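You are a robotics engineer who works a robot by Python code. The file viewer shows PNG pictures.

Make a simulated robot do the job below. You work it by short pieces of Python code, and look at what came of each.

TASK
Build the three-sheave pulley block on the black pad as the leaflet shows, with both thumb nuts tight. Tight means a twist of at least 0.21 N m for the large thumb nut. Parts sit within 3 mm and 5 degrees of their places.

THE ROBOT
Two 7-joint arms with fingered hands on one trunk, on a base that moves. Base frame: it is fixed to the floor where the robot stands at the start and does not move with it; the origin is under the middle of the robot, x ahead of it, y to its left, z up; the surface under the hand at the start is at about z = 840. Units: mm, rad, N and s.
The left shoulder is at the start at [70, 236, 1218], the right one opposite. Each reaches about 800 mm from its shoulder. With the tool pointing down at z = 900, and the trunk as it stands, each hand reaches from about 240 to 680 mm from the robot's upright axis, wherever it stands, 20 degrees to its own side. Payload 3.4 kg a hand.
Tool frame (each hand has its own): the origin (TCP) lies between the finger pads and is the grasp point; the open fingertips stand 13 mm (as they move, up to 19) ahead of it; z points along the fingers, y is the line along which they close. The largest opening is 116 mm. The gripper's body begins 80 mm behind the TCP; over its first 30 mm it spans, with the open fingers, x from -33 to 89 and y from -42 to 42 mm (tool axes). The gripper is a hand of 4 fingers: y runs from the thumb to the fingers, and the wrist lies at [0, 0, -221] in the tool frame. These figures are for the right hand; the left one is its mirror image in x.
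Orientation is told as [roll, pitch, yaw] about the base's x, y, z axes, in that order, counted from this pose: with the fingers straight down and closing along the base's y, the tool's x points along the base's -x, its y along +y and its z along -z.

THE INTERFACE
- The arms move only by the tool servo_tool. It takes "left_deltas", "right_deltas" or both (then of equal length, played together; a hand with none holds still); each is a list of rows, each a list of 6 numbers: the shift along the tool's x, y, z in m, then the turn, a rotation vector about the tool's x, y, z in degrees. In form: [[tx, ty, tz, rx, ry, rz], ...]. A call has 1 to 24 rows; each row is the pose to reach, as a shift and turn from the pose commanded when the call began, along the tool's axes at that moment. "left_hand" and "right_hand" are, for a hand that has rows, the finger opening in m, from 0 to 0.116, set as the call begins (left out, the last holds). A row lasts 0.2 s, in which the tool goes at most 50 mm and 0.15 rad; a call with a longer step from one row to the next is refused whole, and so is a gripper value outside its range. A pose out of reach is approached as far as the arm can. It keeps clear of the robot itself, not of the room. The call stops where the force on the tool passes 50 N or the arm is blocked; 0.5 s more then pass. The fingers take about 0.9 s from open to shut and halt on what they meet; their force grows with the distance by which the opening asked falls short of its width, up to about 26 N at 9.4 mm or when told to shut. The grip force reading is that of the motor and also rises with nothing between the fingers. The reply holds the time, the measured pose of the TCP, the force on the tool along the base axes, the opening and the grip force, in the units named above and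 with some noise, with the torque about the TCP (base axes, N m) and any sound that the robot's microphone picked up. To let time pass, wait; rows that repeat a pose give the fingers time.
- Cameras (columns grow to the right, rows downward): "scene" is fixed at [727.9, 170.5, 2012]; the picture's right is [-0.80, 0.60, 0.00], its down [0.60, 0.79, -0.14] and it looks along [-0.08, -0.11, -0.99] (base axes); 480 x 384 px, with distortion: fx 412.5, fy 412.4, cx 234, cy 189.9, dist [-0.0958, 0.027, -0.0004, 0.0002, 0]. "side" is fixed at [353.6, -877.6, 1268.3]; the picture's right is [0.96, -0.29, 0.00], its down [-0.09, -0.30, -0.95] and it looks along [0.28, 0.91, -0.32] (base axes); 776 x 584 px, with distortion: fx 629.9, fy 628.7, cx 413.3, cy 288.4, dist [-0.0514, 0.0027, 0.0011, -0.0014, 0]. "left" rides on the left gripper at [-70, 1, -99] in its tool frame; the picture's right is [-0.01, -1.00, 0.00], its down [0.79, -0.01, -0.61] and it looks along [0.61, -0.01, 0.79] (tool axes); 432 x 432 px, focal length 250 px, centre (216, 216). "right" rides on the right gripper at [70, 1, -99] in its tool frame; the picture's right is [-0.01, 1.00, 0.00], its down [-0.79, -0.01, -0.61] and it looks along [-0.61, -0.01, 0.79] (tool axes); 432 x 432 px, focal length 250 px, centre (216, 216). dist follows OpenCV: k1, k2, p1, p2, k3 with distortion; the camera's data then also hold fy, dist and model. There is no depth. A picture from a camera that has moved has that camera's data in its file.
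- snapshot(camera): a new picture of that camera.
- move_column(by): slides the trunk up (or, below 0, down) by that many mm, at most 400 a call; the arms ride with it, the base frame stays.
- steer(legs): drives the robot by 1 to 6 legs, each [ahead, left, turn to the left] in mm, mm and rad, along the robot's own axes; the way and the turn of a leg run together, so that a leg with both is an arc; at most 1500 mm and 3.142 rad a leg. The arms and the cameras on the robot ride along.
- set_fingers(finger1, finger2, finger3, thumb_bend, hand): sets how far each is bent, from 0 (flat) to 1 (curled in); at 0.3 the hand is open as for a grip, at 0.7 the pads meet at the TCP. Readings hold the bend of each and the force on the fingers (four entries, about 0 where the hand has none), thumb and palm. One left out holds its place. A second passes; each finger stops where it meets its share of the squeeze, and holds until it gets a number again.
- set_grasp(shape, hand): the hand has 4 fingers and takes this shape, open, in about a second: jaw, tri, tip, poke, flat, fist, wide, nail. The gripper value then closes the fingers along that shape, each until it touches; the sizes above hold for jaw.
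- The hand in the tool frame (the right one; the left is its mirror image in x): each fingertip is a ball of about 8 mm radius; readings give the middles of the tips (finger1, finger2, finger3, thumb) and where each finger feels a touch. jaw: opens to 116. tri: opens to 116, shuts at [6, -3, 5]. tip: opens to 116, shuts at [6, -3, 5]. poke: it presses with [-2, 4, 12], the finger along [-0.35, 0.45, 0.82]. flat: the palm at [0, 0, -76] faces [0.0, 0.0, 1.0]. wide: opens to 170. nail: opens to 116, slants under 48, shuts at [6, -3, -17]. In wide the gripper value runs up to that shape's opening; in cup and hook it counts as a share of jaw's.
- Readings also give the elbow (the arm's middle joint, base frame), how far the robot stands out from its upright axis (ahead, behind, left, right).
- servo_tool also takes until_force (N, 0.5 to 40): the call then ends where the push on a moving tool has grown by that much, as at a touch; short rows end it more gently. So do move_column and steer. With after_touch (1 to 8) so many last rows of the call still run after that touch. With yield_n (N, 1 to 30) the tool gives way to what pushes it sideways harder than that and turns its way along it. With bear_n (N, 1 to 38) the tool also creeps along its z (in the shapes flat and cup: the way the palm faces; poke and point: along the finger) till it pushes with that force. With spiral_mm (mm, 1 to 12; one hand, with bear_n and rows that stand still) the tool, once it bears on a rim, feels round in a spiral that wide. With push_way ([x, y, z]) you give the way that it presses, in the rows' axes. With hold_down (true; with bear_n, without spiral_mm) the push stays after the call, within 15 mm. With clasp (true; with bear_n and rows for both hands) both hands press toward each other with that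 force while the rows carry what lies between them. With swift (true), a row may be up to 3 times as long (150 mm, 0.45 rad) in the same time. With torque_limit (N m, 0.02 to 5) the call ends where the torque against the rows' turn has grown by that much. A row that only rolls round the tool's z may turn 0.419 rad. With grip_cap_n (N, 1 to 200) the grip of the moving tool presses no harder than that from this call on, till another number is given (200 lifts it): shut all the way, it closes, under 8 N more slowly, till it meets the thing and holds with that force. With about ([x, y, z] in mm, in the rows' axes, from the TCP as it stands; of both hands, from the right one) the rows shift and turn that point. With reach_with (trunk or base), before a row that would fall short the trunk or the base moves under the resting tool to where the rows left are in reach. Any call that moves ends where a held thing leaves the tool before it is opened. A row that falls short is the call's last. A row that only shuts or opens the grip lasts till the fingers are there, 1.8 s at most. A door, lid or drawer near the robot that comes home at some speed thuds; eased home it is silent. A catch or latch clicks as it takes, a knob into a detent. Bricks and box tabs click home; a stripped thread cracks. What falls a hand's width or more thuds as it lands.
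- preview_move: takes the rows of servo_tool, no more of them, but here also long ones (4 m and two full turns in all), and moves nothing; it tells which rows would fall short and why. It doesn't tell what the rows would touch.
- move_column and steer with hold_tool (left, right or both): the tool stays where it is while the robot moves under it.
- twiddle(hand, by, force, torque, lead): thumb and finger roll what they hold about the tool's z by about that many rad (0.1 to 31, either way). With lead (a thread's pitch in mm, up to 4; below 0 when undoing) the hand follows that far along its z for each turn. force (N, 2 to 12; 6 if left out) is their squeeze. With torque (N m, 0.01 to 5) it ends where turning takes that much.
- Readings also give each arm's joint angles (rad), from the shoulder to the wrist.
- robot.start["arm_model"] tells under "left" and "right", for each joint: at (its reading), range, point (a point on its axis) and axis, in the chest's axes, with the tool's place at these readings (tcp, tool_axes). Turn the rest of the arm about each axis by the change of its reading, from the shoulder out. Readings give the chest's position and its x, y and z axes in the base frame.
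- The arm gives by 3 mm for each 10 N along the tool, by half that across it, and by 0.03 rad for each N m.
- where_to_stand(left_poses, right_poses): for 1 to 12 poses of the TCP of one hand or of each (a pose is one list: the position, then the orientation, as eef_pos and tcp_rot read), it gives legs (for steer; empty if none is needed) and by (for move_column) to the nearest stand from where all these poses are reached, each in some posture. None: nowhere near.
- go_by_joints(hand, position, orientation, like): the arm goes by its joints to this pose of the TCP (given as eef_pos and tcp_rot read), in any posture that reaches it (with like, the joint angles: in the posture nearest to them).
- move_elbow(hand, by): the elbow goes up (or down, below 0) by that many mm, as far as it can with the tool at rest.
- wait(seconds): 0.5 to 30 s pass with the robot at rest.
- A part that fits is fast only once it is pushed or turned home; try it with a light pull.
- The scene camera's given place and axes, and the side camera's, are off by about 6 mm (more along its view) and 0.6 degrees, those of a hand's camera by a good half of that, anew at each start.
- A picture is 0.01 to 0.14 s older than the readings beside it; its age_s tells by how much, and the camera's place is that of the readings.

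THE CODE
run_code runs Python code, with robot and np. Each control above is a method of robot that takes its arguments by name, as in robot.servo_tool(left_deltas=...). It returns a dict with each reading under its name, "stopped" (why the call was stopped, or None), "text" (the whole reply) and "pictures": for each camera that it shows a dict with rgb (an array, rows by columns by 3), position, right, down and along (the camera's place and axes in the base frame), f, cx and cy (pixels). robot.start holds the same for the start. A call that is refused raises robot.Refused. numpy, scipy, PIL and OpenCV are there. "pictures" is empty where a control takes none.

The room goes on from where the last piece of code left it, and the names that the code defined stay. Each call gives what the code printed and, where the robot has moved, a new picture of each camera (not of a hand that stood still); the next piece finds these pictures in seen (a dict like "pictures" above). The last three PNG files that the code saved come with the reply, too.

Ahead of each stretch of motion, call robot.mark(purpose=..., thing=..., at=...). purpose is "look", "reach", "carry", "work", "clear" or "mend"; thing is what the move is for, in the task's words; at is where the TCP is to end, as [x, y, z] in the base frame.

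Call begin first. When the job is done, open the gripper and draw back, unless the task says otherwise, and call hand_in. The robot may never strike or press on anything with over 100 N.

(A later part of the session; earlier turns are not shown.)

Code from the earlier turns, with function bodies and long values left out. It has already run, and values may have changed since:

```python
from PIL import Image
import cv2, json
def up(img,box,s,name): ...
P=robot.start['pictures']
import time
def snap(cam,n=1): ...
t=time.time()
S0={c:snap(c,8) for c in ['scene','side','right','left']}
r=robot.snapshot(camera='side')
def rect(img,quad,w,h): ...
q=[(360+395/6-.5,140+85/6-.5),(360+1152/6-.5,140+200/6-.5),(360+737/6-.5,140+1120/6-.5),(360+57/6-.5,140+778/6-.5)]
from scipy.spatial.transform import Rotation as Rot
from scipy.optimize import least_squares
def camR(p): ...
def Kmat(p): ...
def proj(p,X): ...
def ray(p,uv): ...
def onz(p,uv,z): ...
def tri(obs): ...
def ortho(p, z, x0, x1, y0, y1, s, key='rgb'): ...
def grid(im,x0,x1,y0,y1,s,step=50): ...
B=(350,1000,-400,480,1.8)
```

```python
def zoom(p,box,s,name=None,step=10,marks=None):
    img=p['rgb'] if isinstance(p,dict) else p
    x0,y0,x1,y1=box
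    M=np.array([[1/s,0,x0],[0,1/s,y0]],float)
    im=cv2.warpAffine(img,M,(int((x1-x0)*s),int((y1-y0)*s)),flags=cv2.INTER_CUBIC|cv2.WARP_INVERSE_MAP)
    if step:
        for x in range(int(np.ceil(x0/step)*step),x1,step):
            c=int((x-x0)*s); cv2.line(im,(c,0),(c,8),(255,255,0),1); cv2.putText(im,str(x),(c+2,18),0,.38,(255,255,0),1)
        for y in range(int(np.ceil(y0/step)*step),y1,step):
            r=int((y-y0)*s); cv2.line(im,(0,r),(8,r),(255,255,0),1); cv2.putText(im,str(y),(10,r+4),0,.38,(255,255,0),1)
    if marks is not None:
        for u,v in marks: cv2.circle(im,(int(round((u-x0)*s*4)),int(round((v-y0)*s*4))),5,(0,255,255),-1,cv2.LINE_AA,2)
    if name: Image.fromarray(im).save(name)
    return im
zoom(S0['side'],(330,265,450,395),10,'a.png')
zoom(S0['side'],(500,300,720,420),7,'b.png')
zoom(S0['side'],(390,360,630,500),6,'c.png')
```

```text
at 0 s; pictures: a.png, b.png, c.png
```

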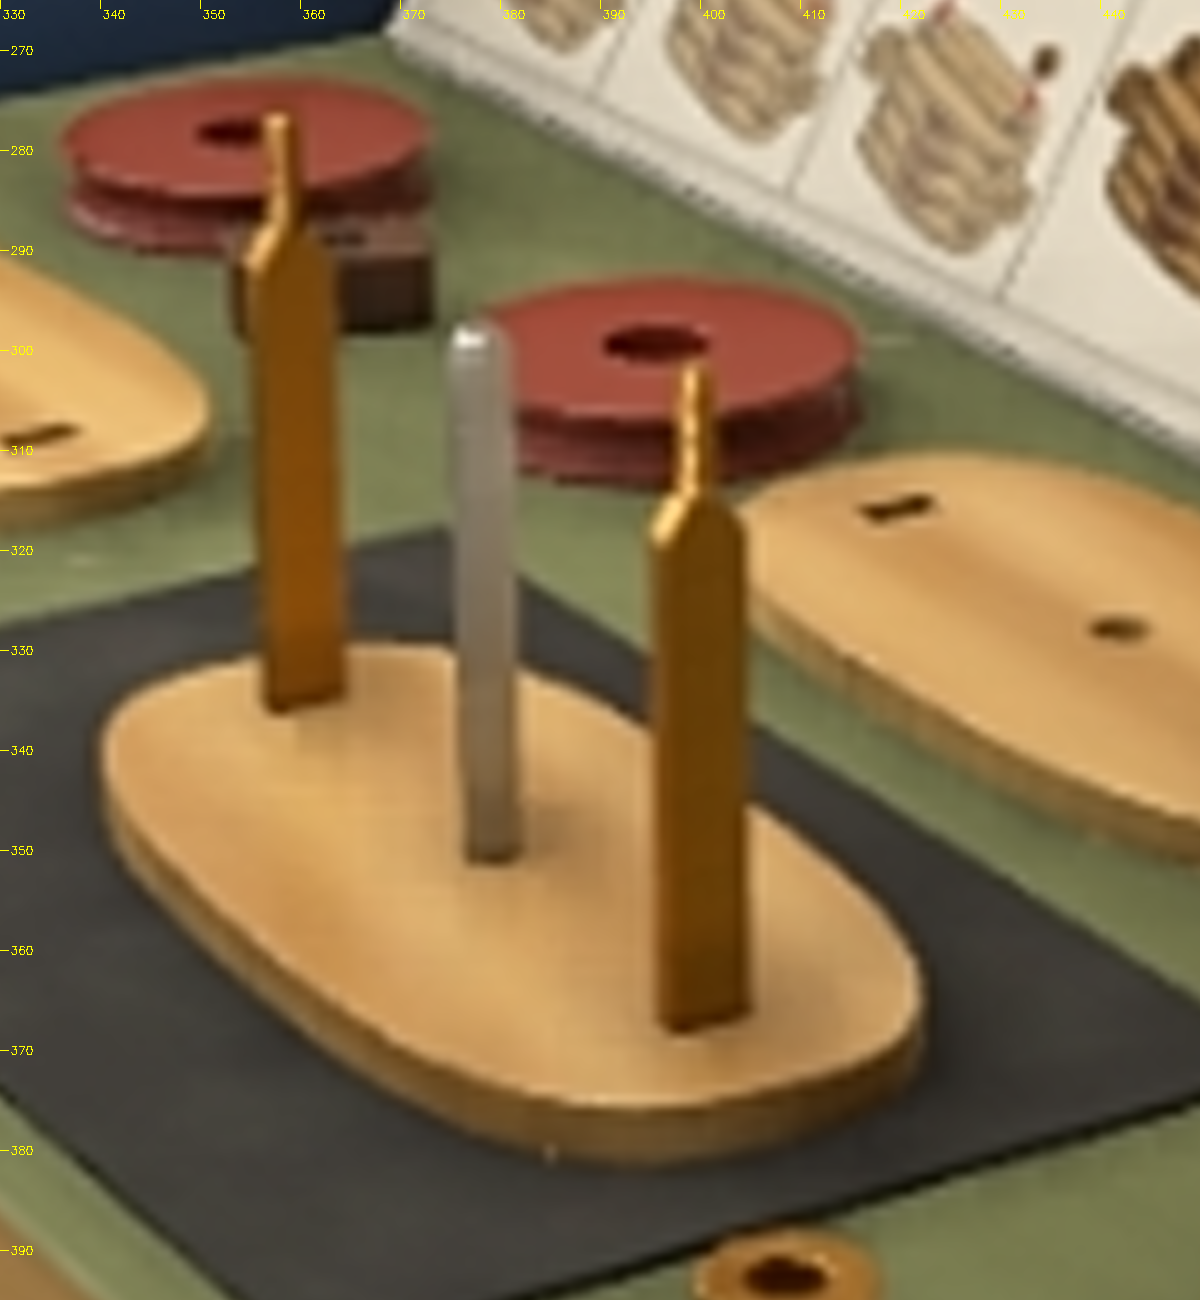

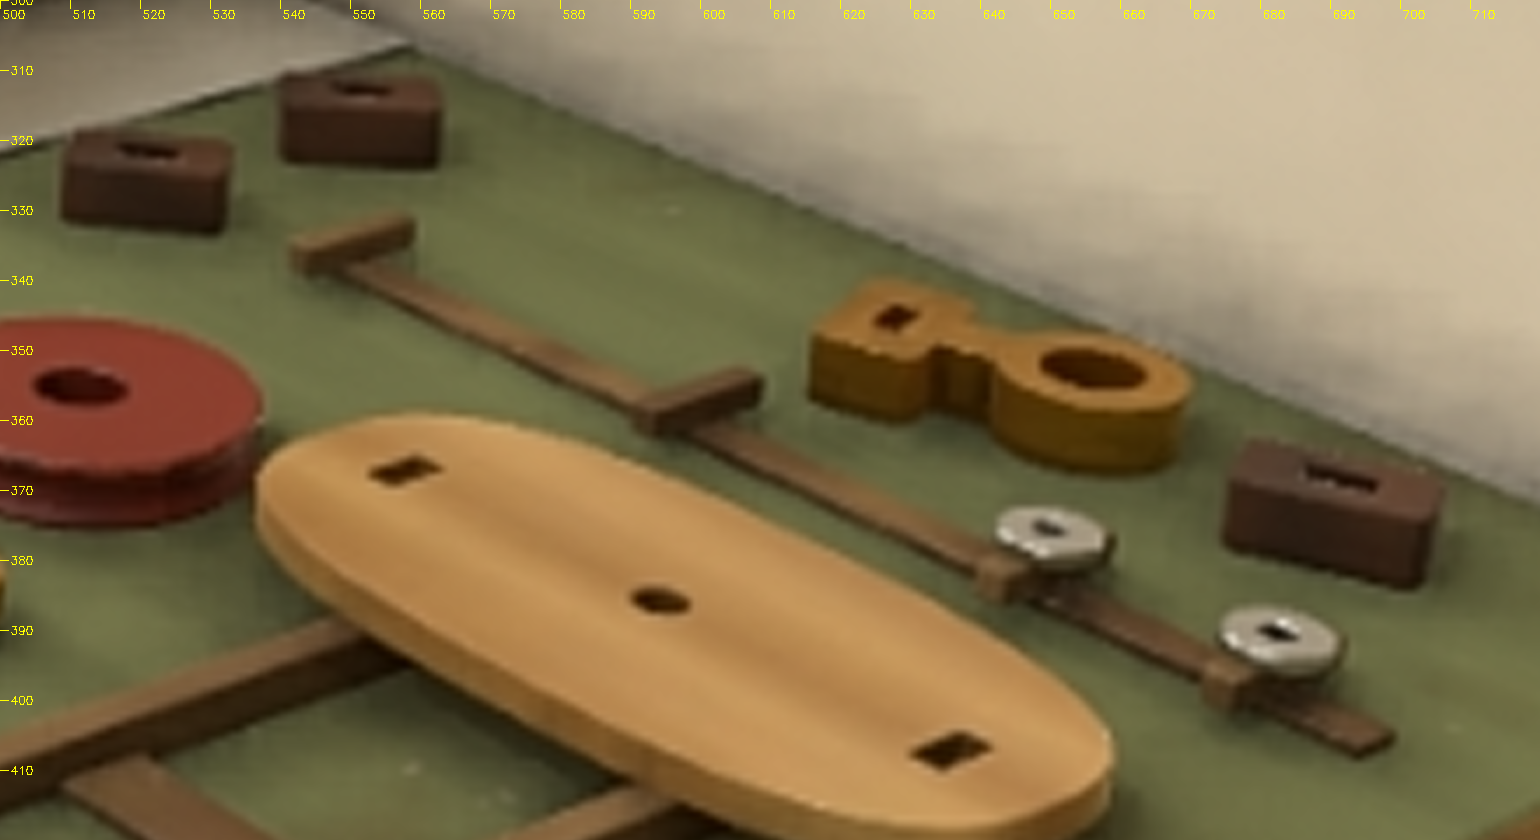

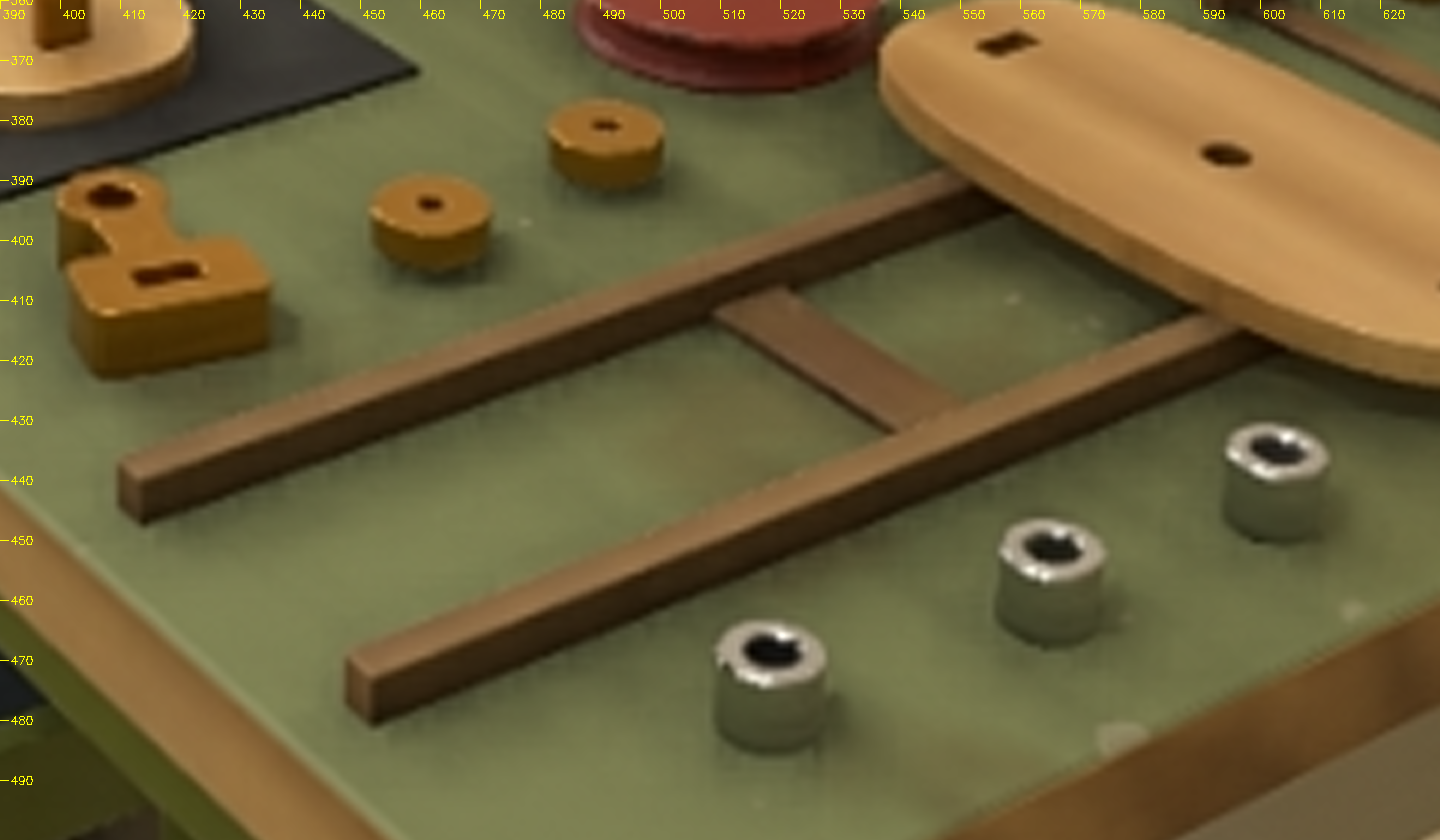

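```python
zoom(S0['left'],(60,0,400,340),4,'a.png',20)
zoom(S0['scene'],(230,0,480,260),5,'b.png',20)
zoom(S0['side'],(0,0,776,584),2,'c.png',50)
```

```text
at 0 s; pictures: a.png, b.png, c.png
```

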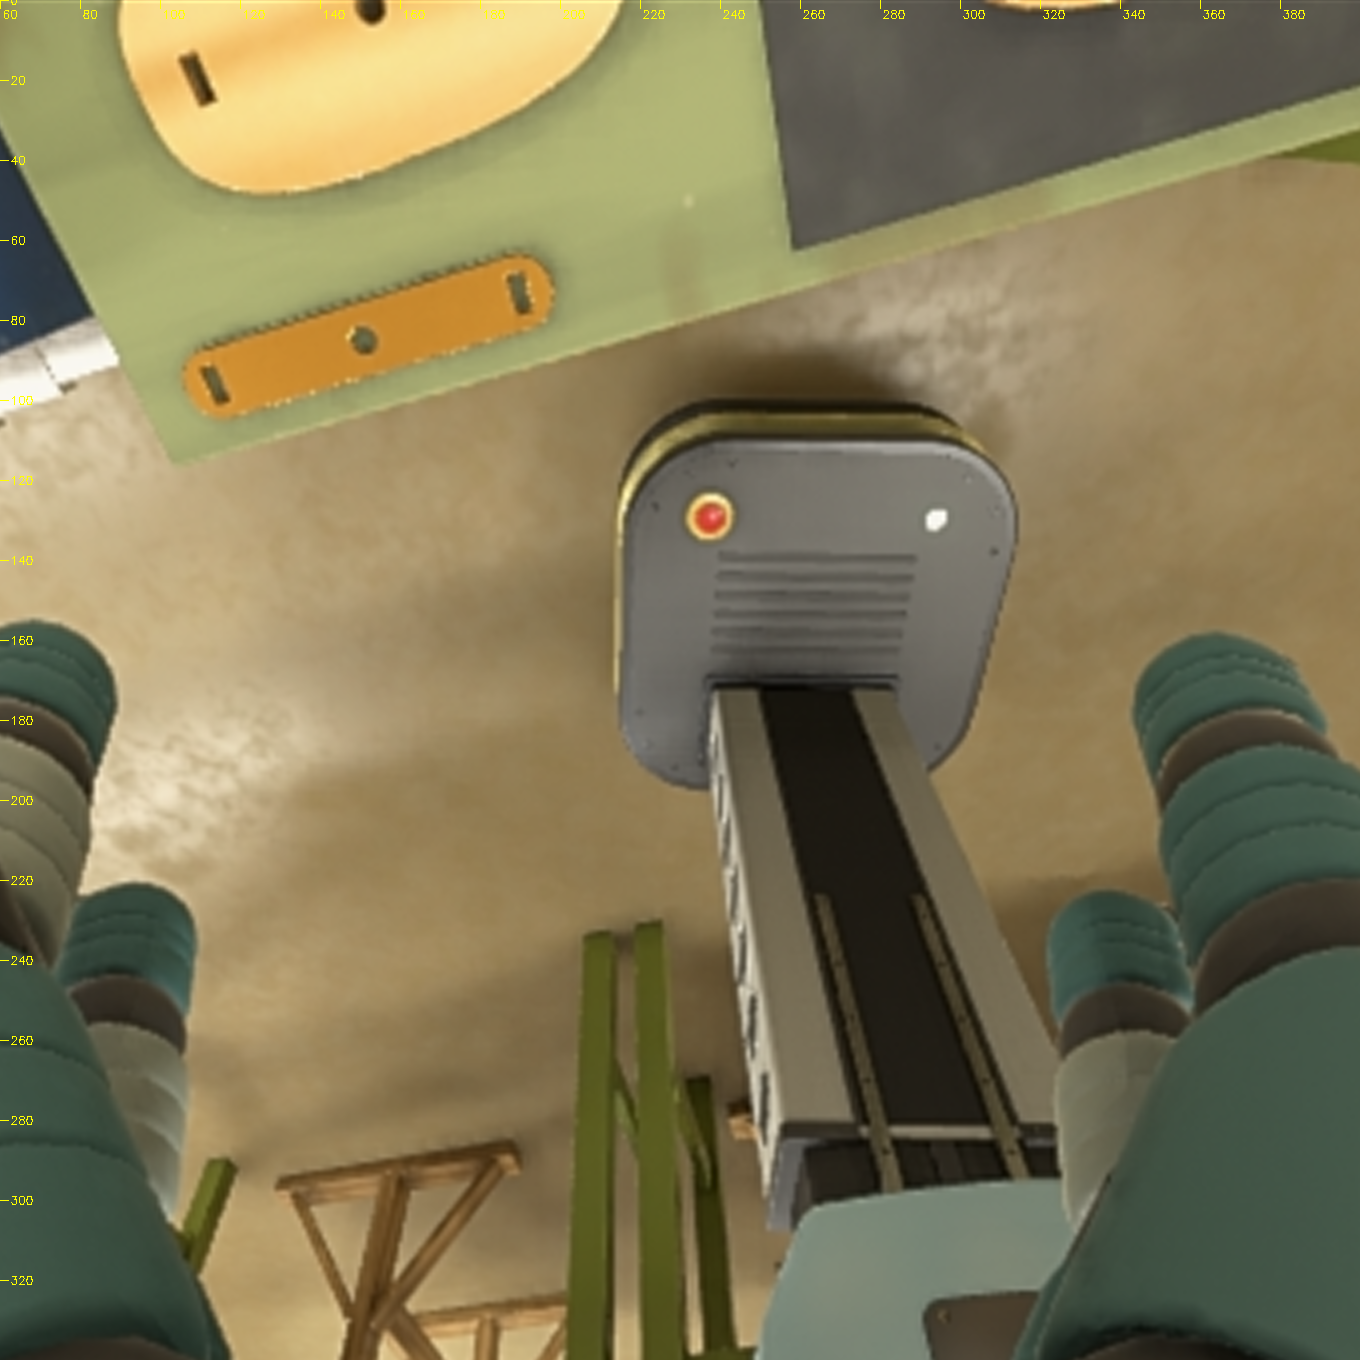

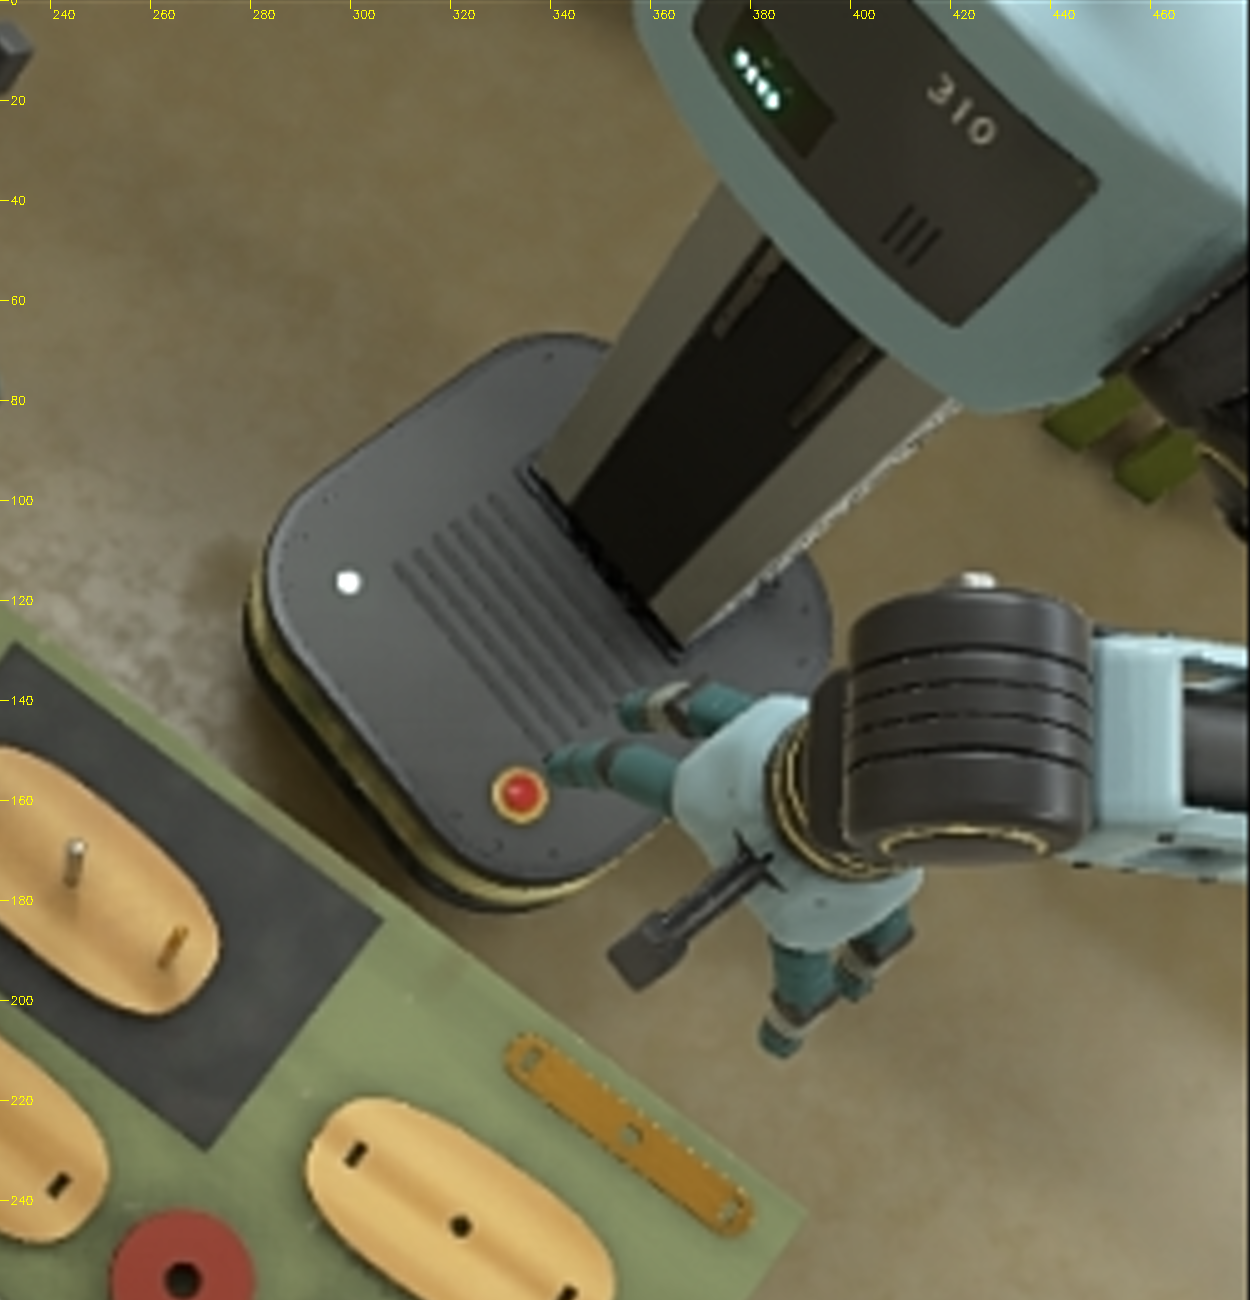

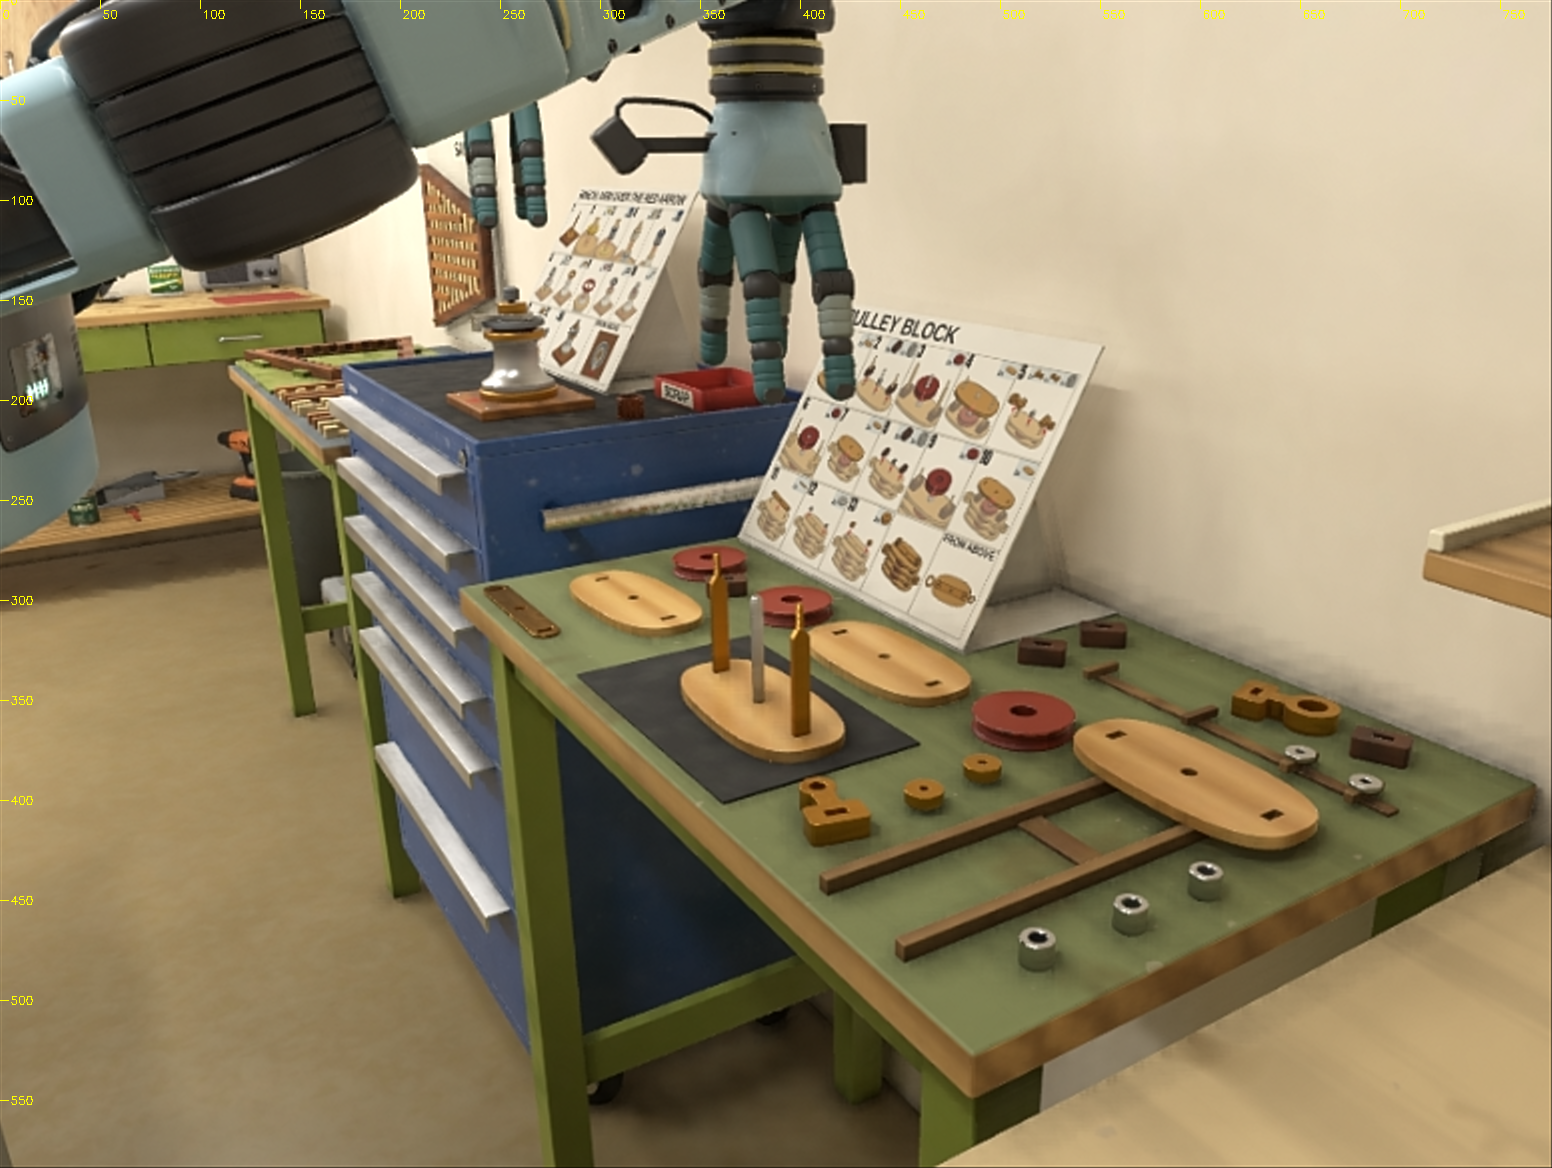

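```python
zoom(S0['scene'],(60,75,240,280),7,'a.png',10)
zoom(S0['scene'],(190,120,400,320),7,'b.png',10)
zoom(S0['right'],(110,50,432,305),5,'c.png',10)
```

```text
at 0 s; pictures: a.png, b.png, c.png
```

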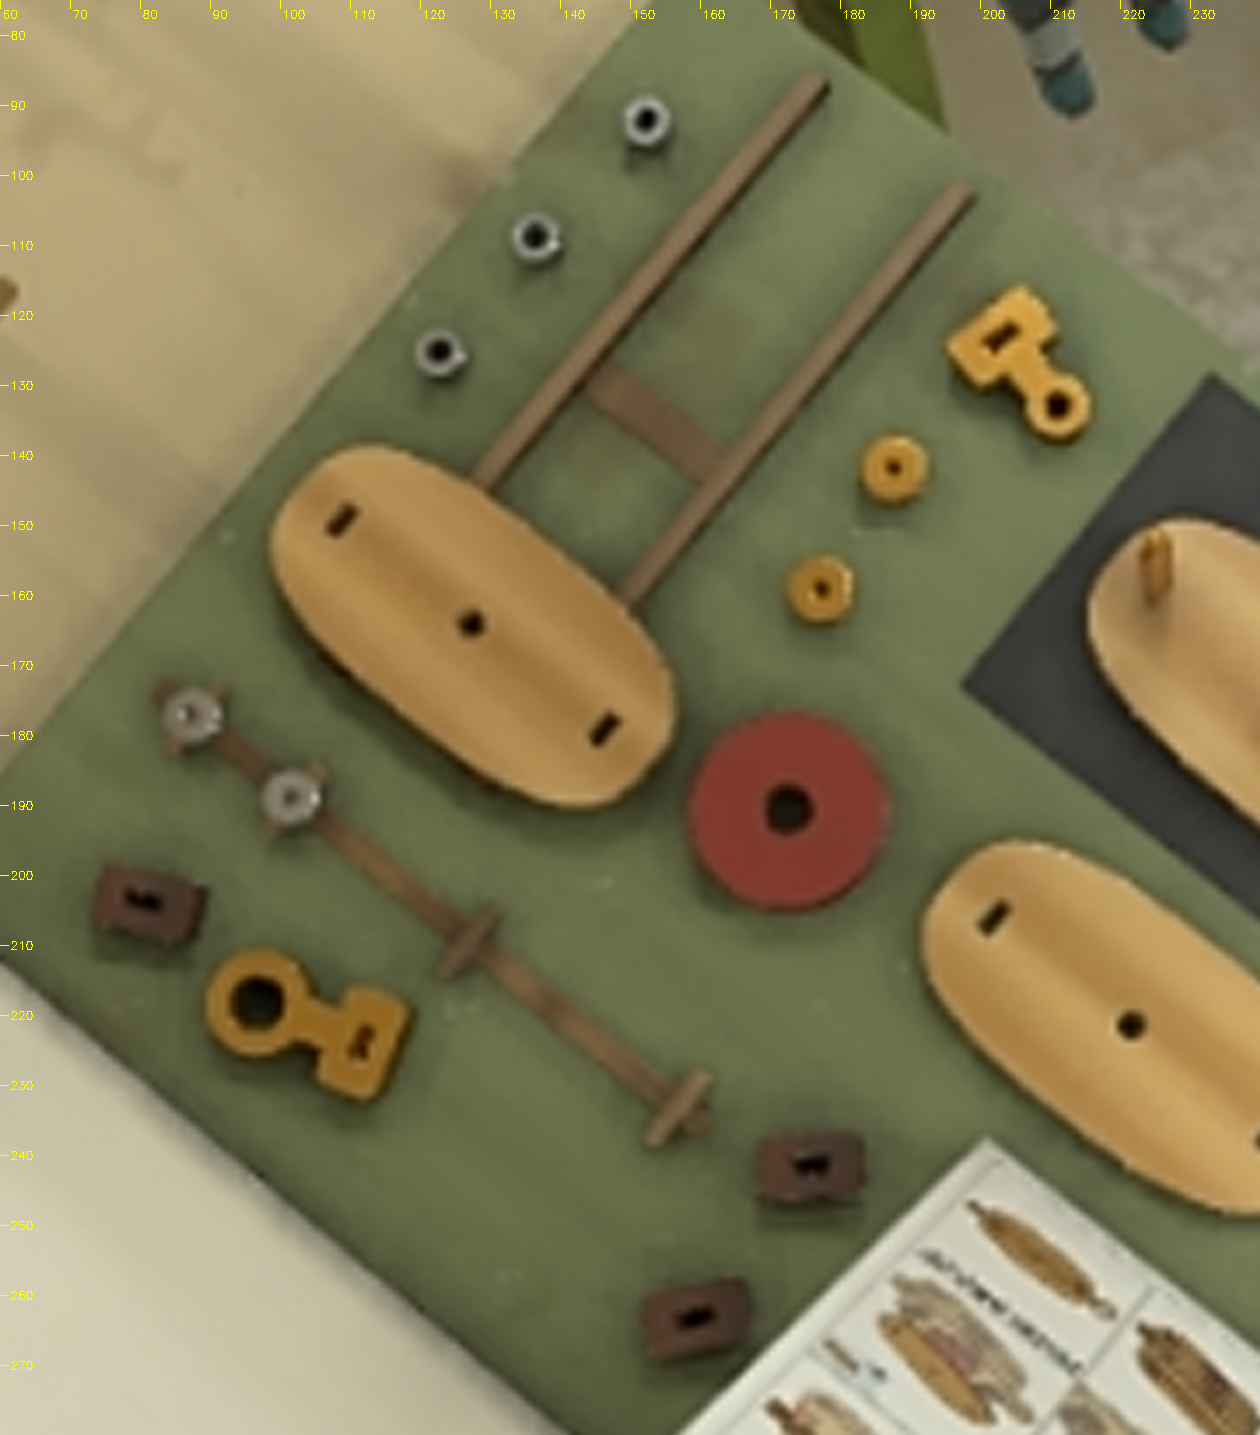

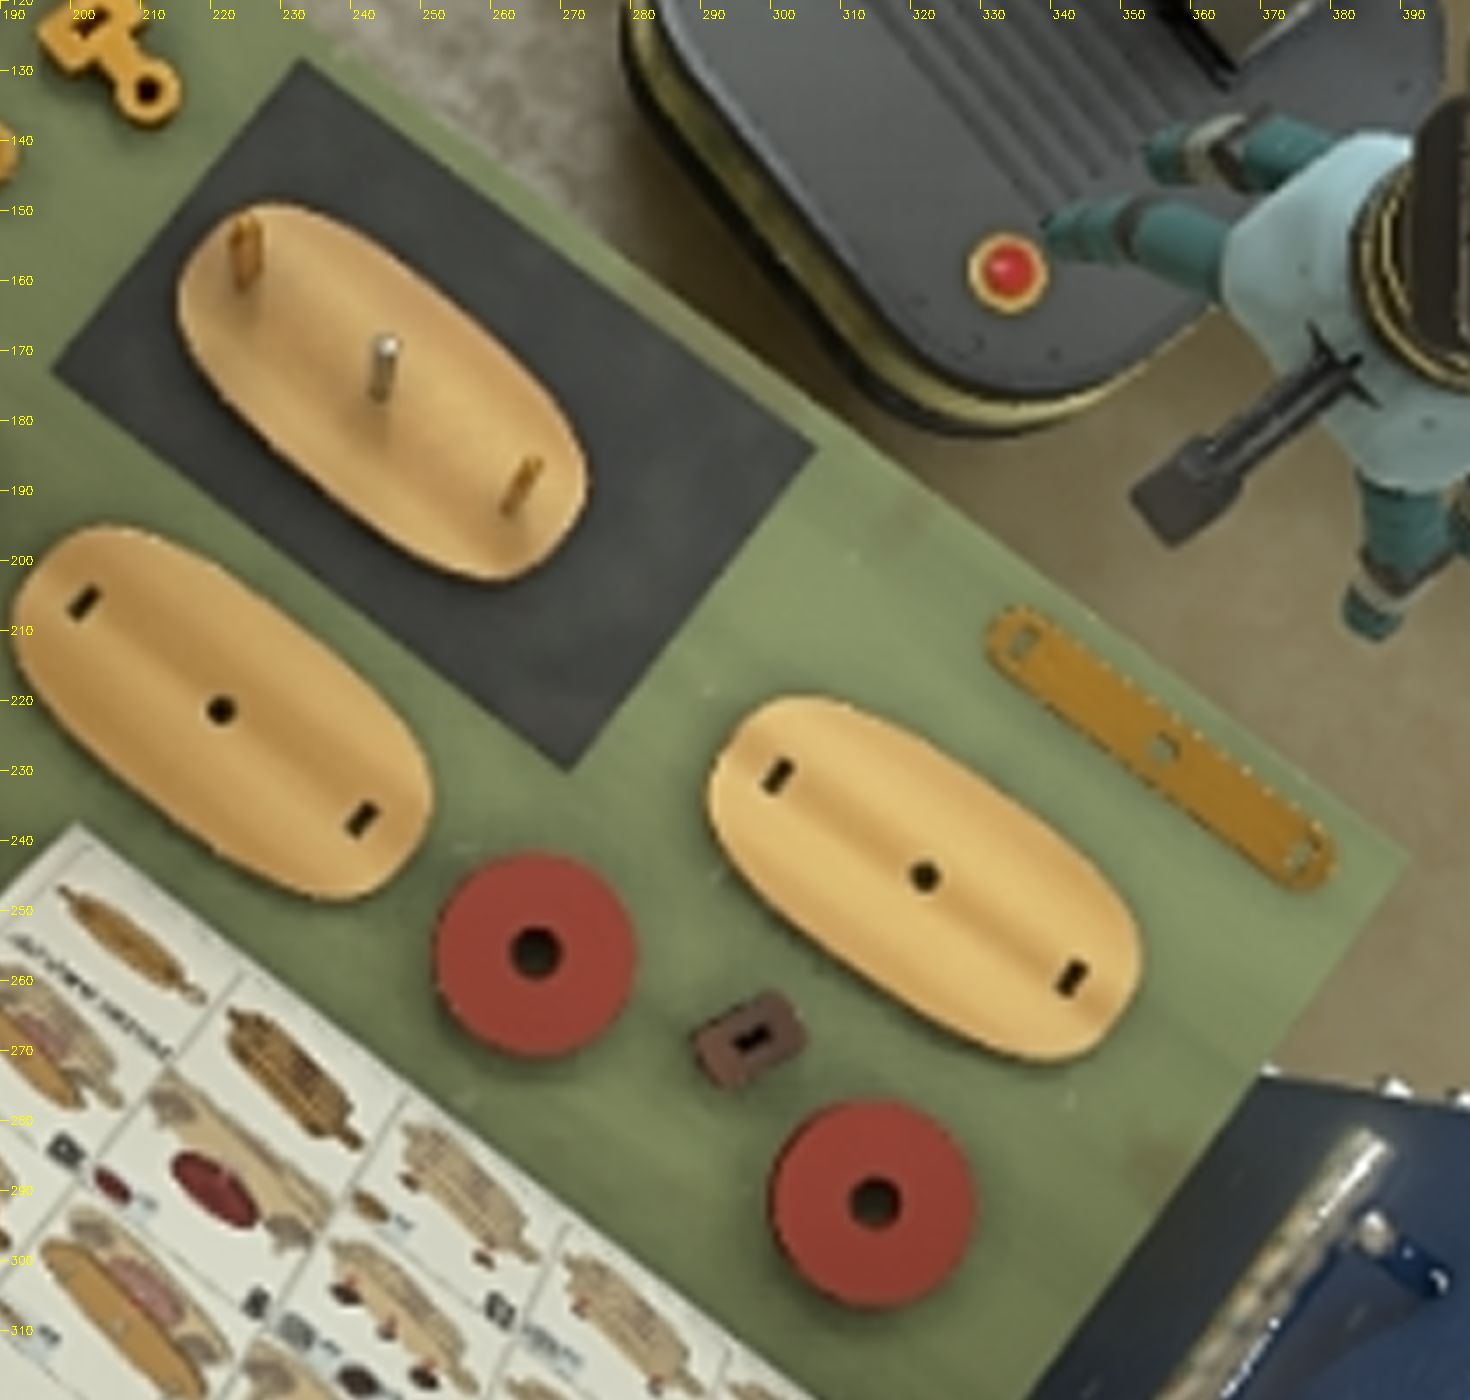

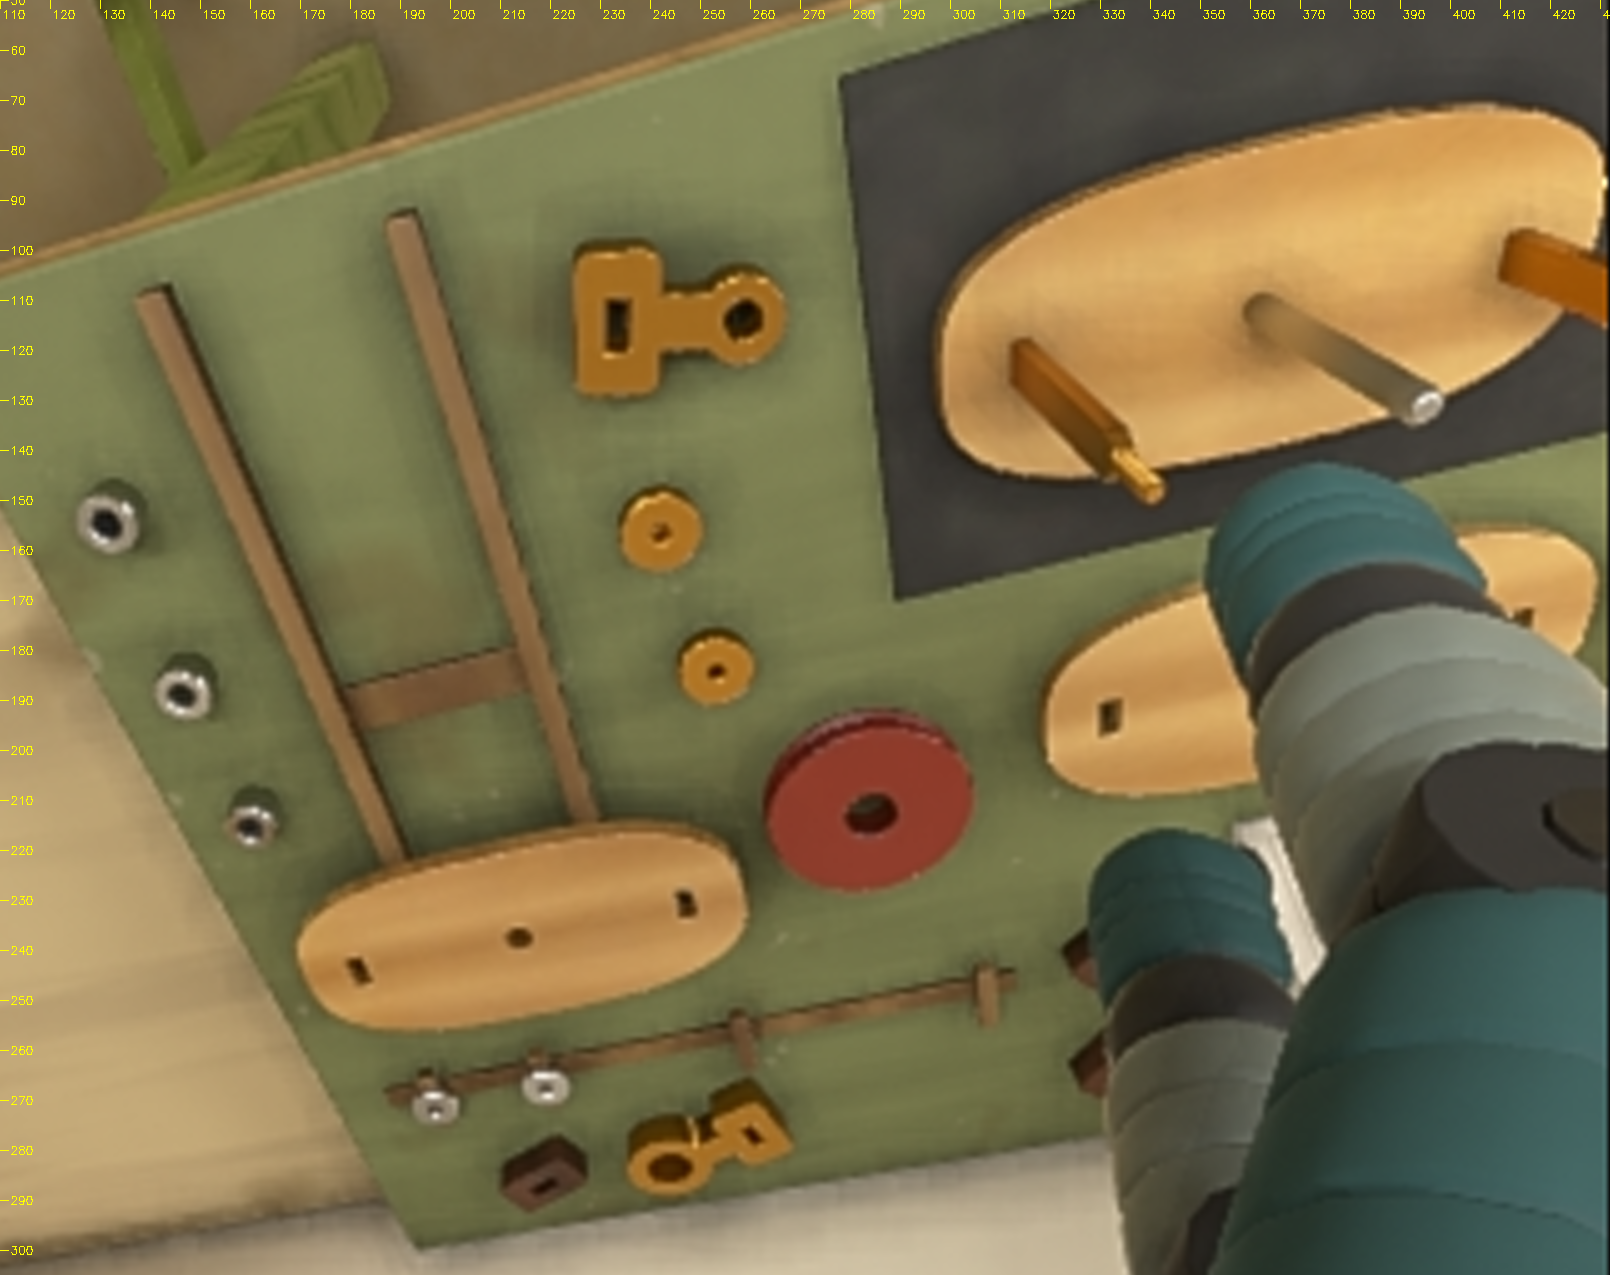

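```python
def za(x,y): return (60+x/7,75+y/7)
def zb(x,y): return (190+x/7,120+y/7)
def zr(x,y): return (110+x/5,50+y/5)
def zl(x,y): return (60+x/4,y/4)
OBS0={'scene':dict(pR_c=za(471,624),pR_l=za(603,729),pR_r=za(341,520),pM_c=zb(220,710),pM_l=zb(363,818),pM_r=zb(84,603),pL_c=zb(925,876),pL_l=zb(1072,977),pL_r=zb(778,776),
 shR=za(789,809),shM=zb(535,952),shL=zb(874,1202),spA=za(812,1164),spB=za(695,1317),spC=za(144,902),spD=zb(751,1038),E_s=za(362,1043),E_r=za(257,1002),e_s=za(1000,336),e_r=za(1057,405),
 n1=za(894,467),n2=za(821,589),b1=za(646,120),b2=za(535,236),b3=za(439,351),w1=za(291,797),w2=za(192,714),pad_fr=zb(49,371),pad_nr=zb(301,57),pad_nl=zb(818,448),pad_fl=zb(568,774),
 st_r=zb(1021,640),st_c=zb(1162,747),st_l=zb(1300,855),axle=zb(386,347),tab_nl=zb(1411,856),estop=zb(1007,272),lamp=(230+348/5,582/5)),
'side':dict(pR_c=(594.3,385.8),pR_l=(557.8,367.2),pR_r=(635.8,407.2),pM_c=(441.8,327.9),pM_l=(419.6,315.7),pM_r=(466.3,341.6),pL_c=(316.6,298.7),pL_r=(334,308.6),pL_l=(301.2,289.5),
 shR=(511.5,355.4),shM=(395.6,299.4),shL=(354.6,278.3),spA=(521.2,321.5),spB=(551.2,312.7),spC=(691.5,368),spD=(363.3,288.8),E_s=(627.8,345.2),E_r=(656.2,352.8),e_s=(417.8,405.5),e_r=(408.6,392.6),
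 n1=(461.8,394),n2=(490.9,380.8),b1=(518.6,468.3),b2=(565.3,451.3),b3=(602.8,435),w1=(649.8,375.4),w2=(682.4,390.3),pad_fl=(374.3,317.7),pad_fr=(460,371.6),pad_nr=(361.7,400.7),pad_nl=(288.7,337.2),
 tipL=(357.8,276.8),tipR=(399.3,301.6),axle=(378,298.3)),
'right':dict(pR_c=zr(519,937),pR_l=zr(686,903),pR_r=zr(358,971),pM_r=zr(1109,717),shR=zr(871,813),spC=zr(543,1184),E_s=zr(752,1135),E_r=zr(669,1167),e_s=zr(617,325),e_r=zr(743,318),
 n1=zr(660,532),n2=zr(716,671),b1=zr(107,523),b2=zr(183,695),b3=zr(250,826),w1=zr(545,1087),w2=zr(435,1107),pad_fr=zr(894,601),pad_nr=zr(838,76),tipR=zr(1153,491),axle=zr(1427,405)),
'left':dict(pL_c=zl(371,8),pL_l=zl(198,79),st_r=zl(518,293),st_c=zl(363,340),st_l=zl(215,384),pad_nl=zl(792,250),tab_nl=zl(175,466),estop=zl(710,516),lamp=zl(936,519))}
def adj(p,v):
    q=dict(p); R=camR(p)@Rot.from_rotvec(v[3:6]).as_matrix().T
    q['position']=p['position']+v[:3]; q['right'],q['down'],q['along']=R; return q
names=sorted({k for o in OBS0.values() for k in o}); cams=list(OBS0)
X0=np.array([tri([(S0[c],OBS0[c][n]) for c in cams if n in OBS0[c]])[0] for n in names])
groups=[['pad_fr','pad_nr','pad_nl','pad_fl'],['pM_c','pM_l','pM_r','pL_c','pL_l','pL_r'],['pR_c','pR_l','pR_r'],['shR','shM','shL'],['spA','spB','spC','spD','E_s','E_r','e_s','e_r'],['b1','b2','b3'],['n1','n2'],['w1','w2'],['st_r','st_c','st_l'],['tipL','tipR']]
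def res(v):
    X=v[24:].reshape(-1,3); out=[]
    for i,c in enumerate(cams):
        a=v[6*i:6*i+6]; q=adj(S0[c],a); ks=list(OBS0[c])
        out+=list(((proj(q,[X[names.index(k)] for k in ks])-np.array([OBS0[c][k] for k in ks]))/0.25).ravel())
        s=(4,.007) if i<2 else (2,.004)
        out+=list(a[:3]/s[0])+list(a[3:]/s[1])
    for g in groups:
        z=np.array([X[names.index(k),2] for k in g]); out+=list((z-z.mean())/0.1)
    return np.array(out)
sol=least_squares(res,np.r_[np.zeros(24),X0.ravel()],x_scale='jac')
print(np.sqrt(np.mean(sol.fun**2)))
for i,c in enumerate(cams): print(c,sol.x[6*i:6*i+3],np.degrees(sol.x[6*i+3:6*i+6]))
W={n:x for n,x in zip(names,sol.x[24:].reshape(-1,3))}
for n in names: print(n,W[n])
C0={c:adj(S0[c],sol.x[6*i:6*i+6]) for i,c in enumerate(cams)}
for a,b in [('pR_l','pR_r'),('pM_l','pM_r'),('pL_l','pL_r'),('st_l','st_r'),('tipL','tipR'),('pad_nl','pad_nr'),('pad_fl','pad_fr'),('E_s','E_r'),('e_s','e_r')]:
    d=W[a]-W[b]; print(a,b,np.linalg.norm(d),np.degrees(np.arctan2(d[1],d[0])))
```

```text
0.4672426700931348
scene [-6.45  2.31  4.39] [-0.26  0.06 -0.06]
side [-2.85  1.7   3.26] [ 0.    0.4  -0.48]
right [ 1.89  0.49 -4.17] [ 0.08 -0.09  0.12]
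left [ 0.44 -1.5   2.25] [-0.08  0.04  0.06]
E_r [ 980.21 -133.94  860.08]
E_s [955.37 -94.61 860.09]
axle [571.8   21.96 944.47]
b1 [ 637.22 -342.87  859.41]
b2 [ 703.98 -329.34  859.39]
b3 [ 764.93 -313.17  859.4 ]
e_r [ 572.76 -136.26  860.07]
e_s [ 574.12 -174.32  860.08]
estop [131.33 120.58 239.16]
lamp [ 133.88 -122.14  249.07]
n1 [ 642.84 -157.15  856.86]
n2 [ 697.04 -133.57  856.87]
pL_c [517.32 310.55 852.51]
pL_l [496.16 378.43 852.51]
pL_r [540.1  243.47 852.51]
pM_c [702.12  86.76 852.52]
pM_l [683.23 155.76 852.52]
pM_r [720.6   18.03 852.51]
pR_c [ 820.25 -207.07  864.74]
pR_l [ 802.04 -138.33  864.73]
pR_r [ 838.53 -276.24  864.75]
pad_fl [606.05 191.5  845.17]
pad_fr [675.09 -69.41 845.17]
pad_nl [442.48 148.01 845.17]
pad_nr [ 511.51 -112.98  845.21]
shL [614.51 398.39 858.64]
shM [661.17 239.39 858.65]
shR [761.24 -67.3  858.64]
spA [838.53  54.08 860.07]
spB [910.68  75.52 860.08]
spC [ 994.91 -196.85  860.06]
spD [614.6  317.99 860.09]
st_c [407.88 330.17 849.45]
st_l [389.88 398.37 849.45]
st_r [426.38 261.92 849.45]
tab_nl [351.91 428.8  841.29]
tipL [555.52  88.28 961.21]
tipR [586.52 -48.14 961.21]
w1 [ 921.58 -195.64  859.  ]
w2 [ 935.53 -248.98  859.  ]
pR_l pR_r 142.65736370589573 104.81942587764875
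pM_l pM_r 142.71343163401974 105.18043332905214
pL_l pL_r 141.93359909329254 108.03338319072854
st_l st_r 141.2496178268985 104.97573810622202
tipL tipR 139.8982598332405 102.8025569034372
pad_nl pad_nr 269.9601836636026 104.81580008102519
pad_fl pad_fr 269.8942312310371 104.81985320807615
E_s E_r 46.52198795167961 122.27882263161676
e_s e_r 38.09036254229122 -87.94892199418997
at 0 s; pictures: none, as the robot has not moved
```

```python
R0=np.diag([-1.,1.,-1.])
def Rtool(rpy): return Rot.from_euler('xyz',rpy).as_matrix()@R0
def rpy_of(R): return Rot.from_matrix(R@R0.T).as_euler('xyz')
TH=np.radians(14.82); U=np.array([np.cos(TH),np.sin(TH),0]); V=np.array([-np.sin(TH),np.cos(TH),0])
def uv(X): return np.array([X@U,X@V,X[2]])
st=robot.start
Rr=Rtool(st['right_tcp_rot']); pr=np.array(st['right_eef_pos'])
mk=[proj(C0['side'],pr+Rr@np.array([x,0,z]))[0] for x in range(-40,111,10) for z in range(-140,21,20)]
zoom(S0['side'],(270,20,450,215),6,'a.png',10,mk)
print('shelf',uv(tri([(C0['scene'],(62.5,117)),(C0['side'],(713,277))])[0]),tri([(C0['scene'],(62.5,117)),(C0['side'],(713,277))])[1])
print('cab corner',[ (uv(a),b) for a,b in [tri([(C0['scene'],zb(1262,1072)),(C0['side'],(237,220))])]])
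print('handle',[ (uv(a),b) for a,b in [tri([(C0['scene'],zb(1372,1140)),(C0['side'],(272,260))])]])
print('leaf top right',[ (uv(a),b) for a,b in [tri([(C0['scene'],(149,289)),(C0['side'],(551.7,172.8))])]])
print('leaf bot right',[ (uv(a),b) for a,b in [tri([(C0['scene'],zb(78,822)),(C0['side'],(482.5,324.5))])]])
print('leaf bot left',[ (uv(a),b) for a,b in [tri([(C0['scene'],(320.5,331)),(C0['side'],(369,269))])]])
for n in names: print(n,uv(W[n]))
def pose(X,z,yaw): return [float(X[0]),float(X[1]),z,0,0,float(np.radians(yaw))]
rp=[pose(W['spC'],860,50),pose(W['spB'],860,-15),pose(W['E_s'],860,30),pose(W['w2'],865,15),pose(W['b1'],860,15),pose(W['tipR'],1000,13),pose(W['tipL'],1000,13),pose(W['tipR'],880,13),pose(W['tipL'],880,13),pose(W['e_s'],860,0),pose(W['pR_c'],865,105)]
lp=[pose(W['spD'],860,0),pose(W['shL'],860,15),pose(W['st_c'],860,105),pose(W['axle'],1000,103),pose(W['axle'],880,103),pose(W['pL_c'],860,108)]
print(robot.where_to_stand(left_poses=lp,right_poses=rp)['text'])
```

```text
shelf [ 750.61 -551.43 1058.17] [array([-0.99, -0.1 ]), array([-2.15,  0.61])]
cab corner [(array([529.3 , 305.18, 984.36]), [array([ 18.31, -11.37]), array([26.44,  4.53])])]
handle [(array([560.72, 362.09, 889.42]), [array([-0.13,  0.06]), array([-0.17, -0.04])])]
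leaf top right [(array([ 924.01, -112.87, 1107.92]), [array([-0.51,  0.09]), array([-0.62,  0.12])])]
leaf bot right [(array([ 773.68, -114.85,  849.49]), [array([-0.59,  0.15]), array([-0.96,  0.04])])]
leaf bot left [(array([772.73, 307.16, 846.85]), [array([-0.18,  0.07]), array([-0.23, -0.02])])]
E_r [ 913.34 -380.21  860.08]
E_s [ 899.39 -335.83  860.09]
axle [ 558.4  -125.03  944.47]
b1 [ 528.32 -494.46  859.41]
b2 [ 596.33 -498.45  859.39]
b3 [ 659.38 -498.41  859.4 ]
e_r [ 518.85 -278.23  860.07]
e_s [ 510.43 -315.38  860.08]
estop [157.8   82.97 239.16]
lamp [  98.19 -152.33  249.07]
n1 [ 581.25 -316.35  856.86]
n2 [ 639.69 -307.42  856.87]
pL_c [579.54 167.9  852.51]
pL_l [576.45 238.93 852.51]
pL_r [584.41  97.22 852.51]
pM_c [700.95 -95.72 852.52]
pM_l [700.34 -24.18 852.52]
pM_r [ 701.24 -166.89  852.51]
pR_c [ 740.   -409.98  864.74]
pR_l [ 739.98 -338.88  864.73]
pR_r [ 739.98 -481.54  864.75]
pad_fl [634.88  30.11 845.17]
pad_fr [ 634.87 -239.78  845.17]
pad_nl [465.62  29.9  845.17]
pad_nr [ 465.6  -240.06  845.21]
shL [695.97 227.96 858.64]
shM [700.4   62.31 858.65]
shR [ 718.7  -259.78  858.64]
spA [ 824.47 -162.2   860.07]
spB [ 899.7  -159.93  860.08]
spC [ 911.46 -444.78  860.06]
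spD [675.49 150.21 860.09]
st_c [478.76 214.86 849.45]
st_l [478.8  285.4  849.45]
st_r [479.19 144.15 849.45]
tab_nl [449.89 324.53 841.29]
tipL [559.62 -56.75 961.21]
tipR [ 554.7  -196.56  961.21]
w1 [ 840.88 -424.86  859.  ]
w2 [ 840.72 -479.99  859.  ]
legs: [[450.0, 0.0, 0.0], [0.0, 0.0, 0.524]]
by: 200.0
at 0 s; pictures: scene, side, a.png
```

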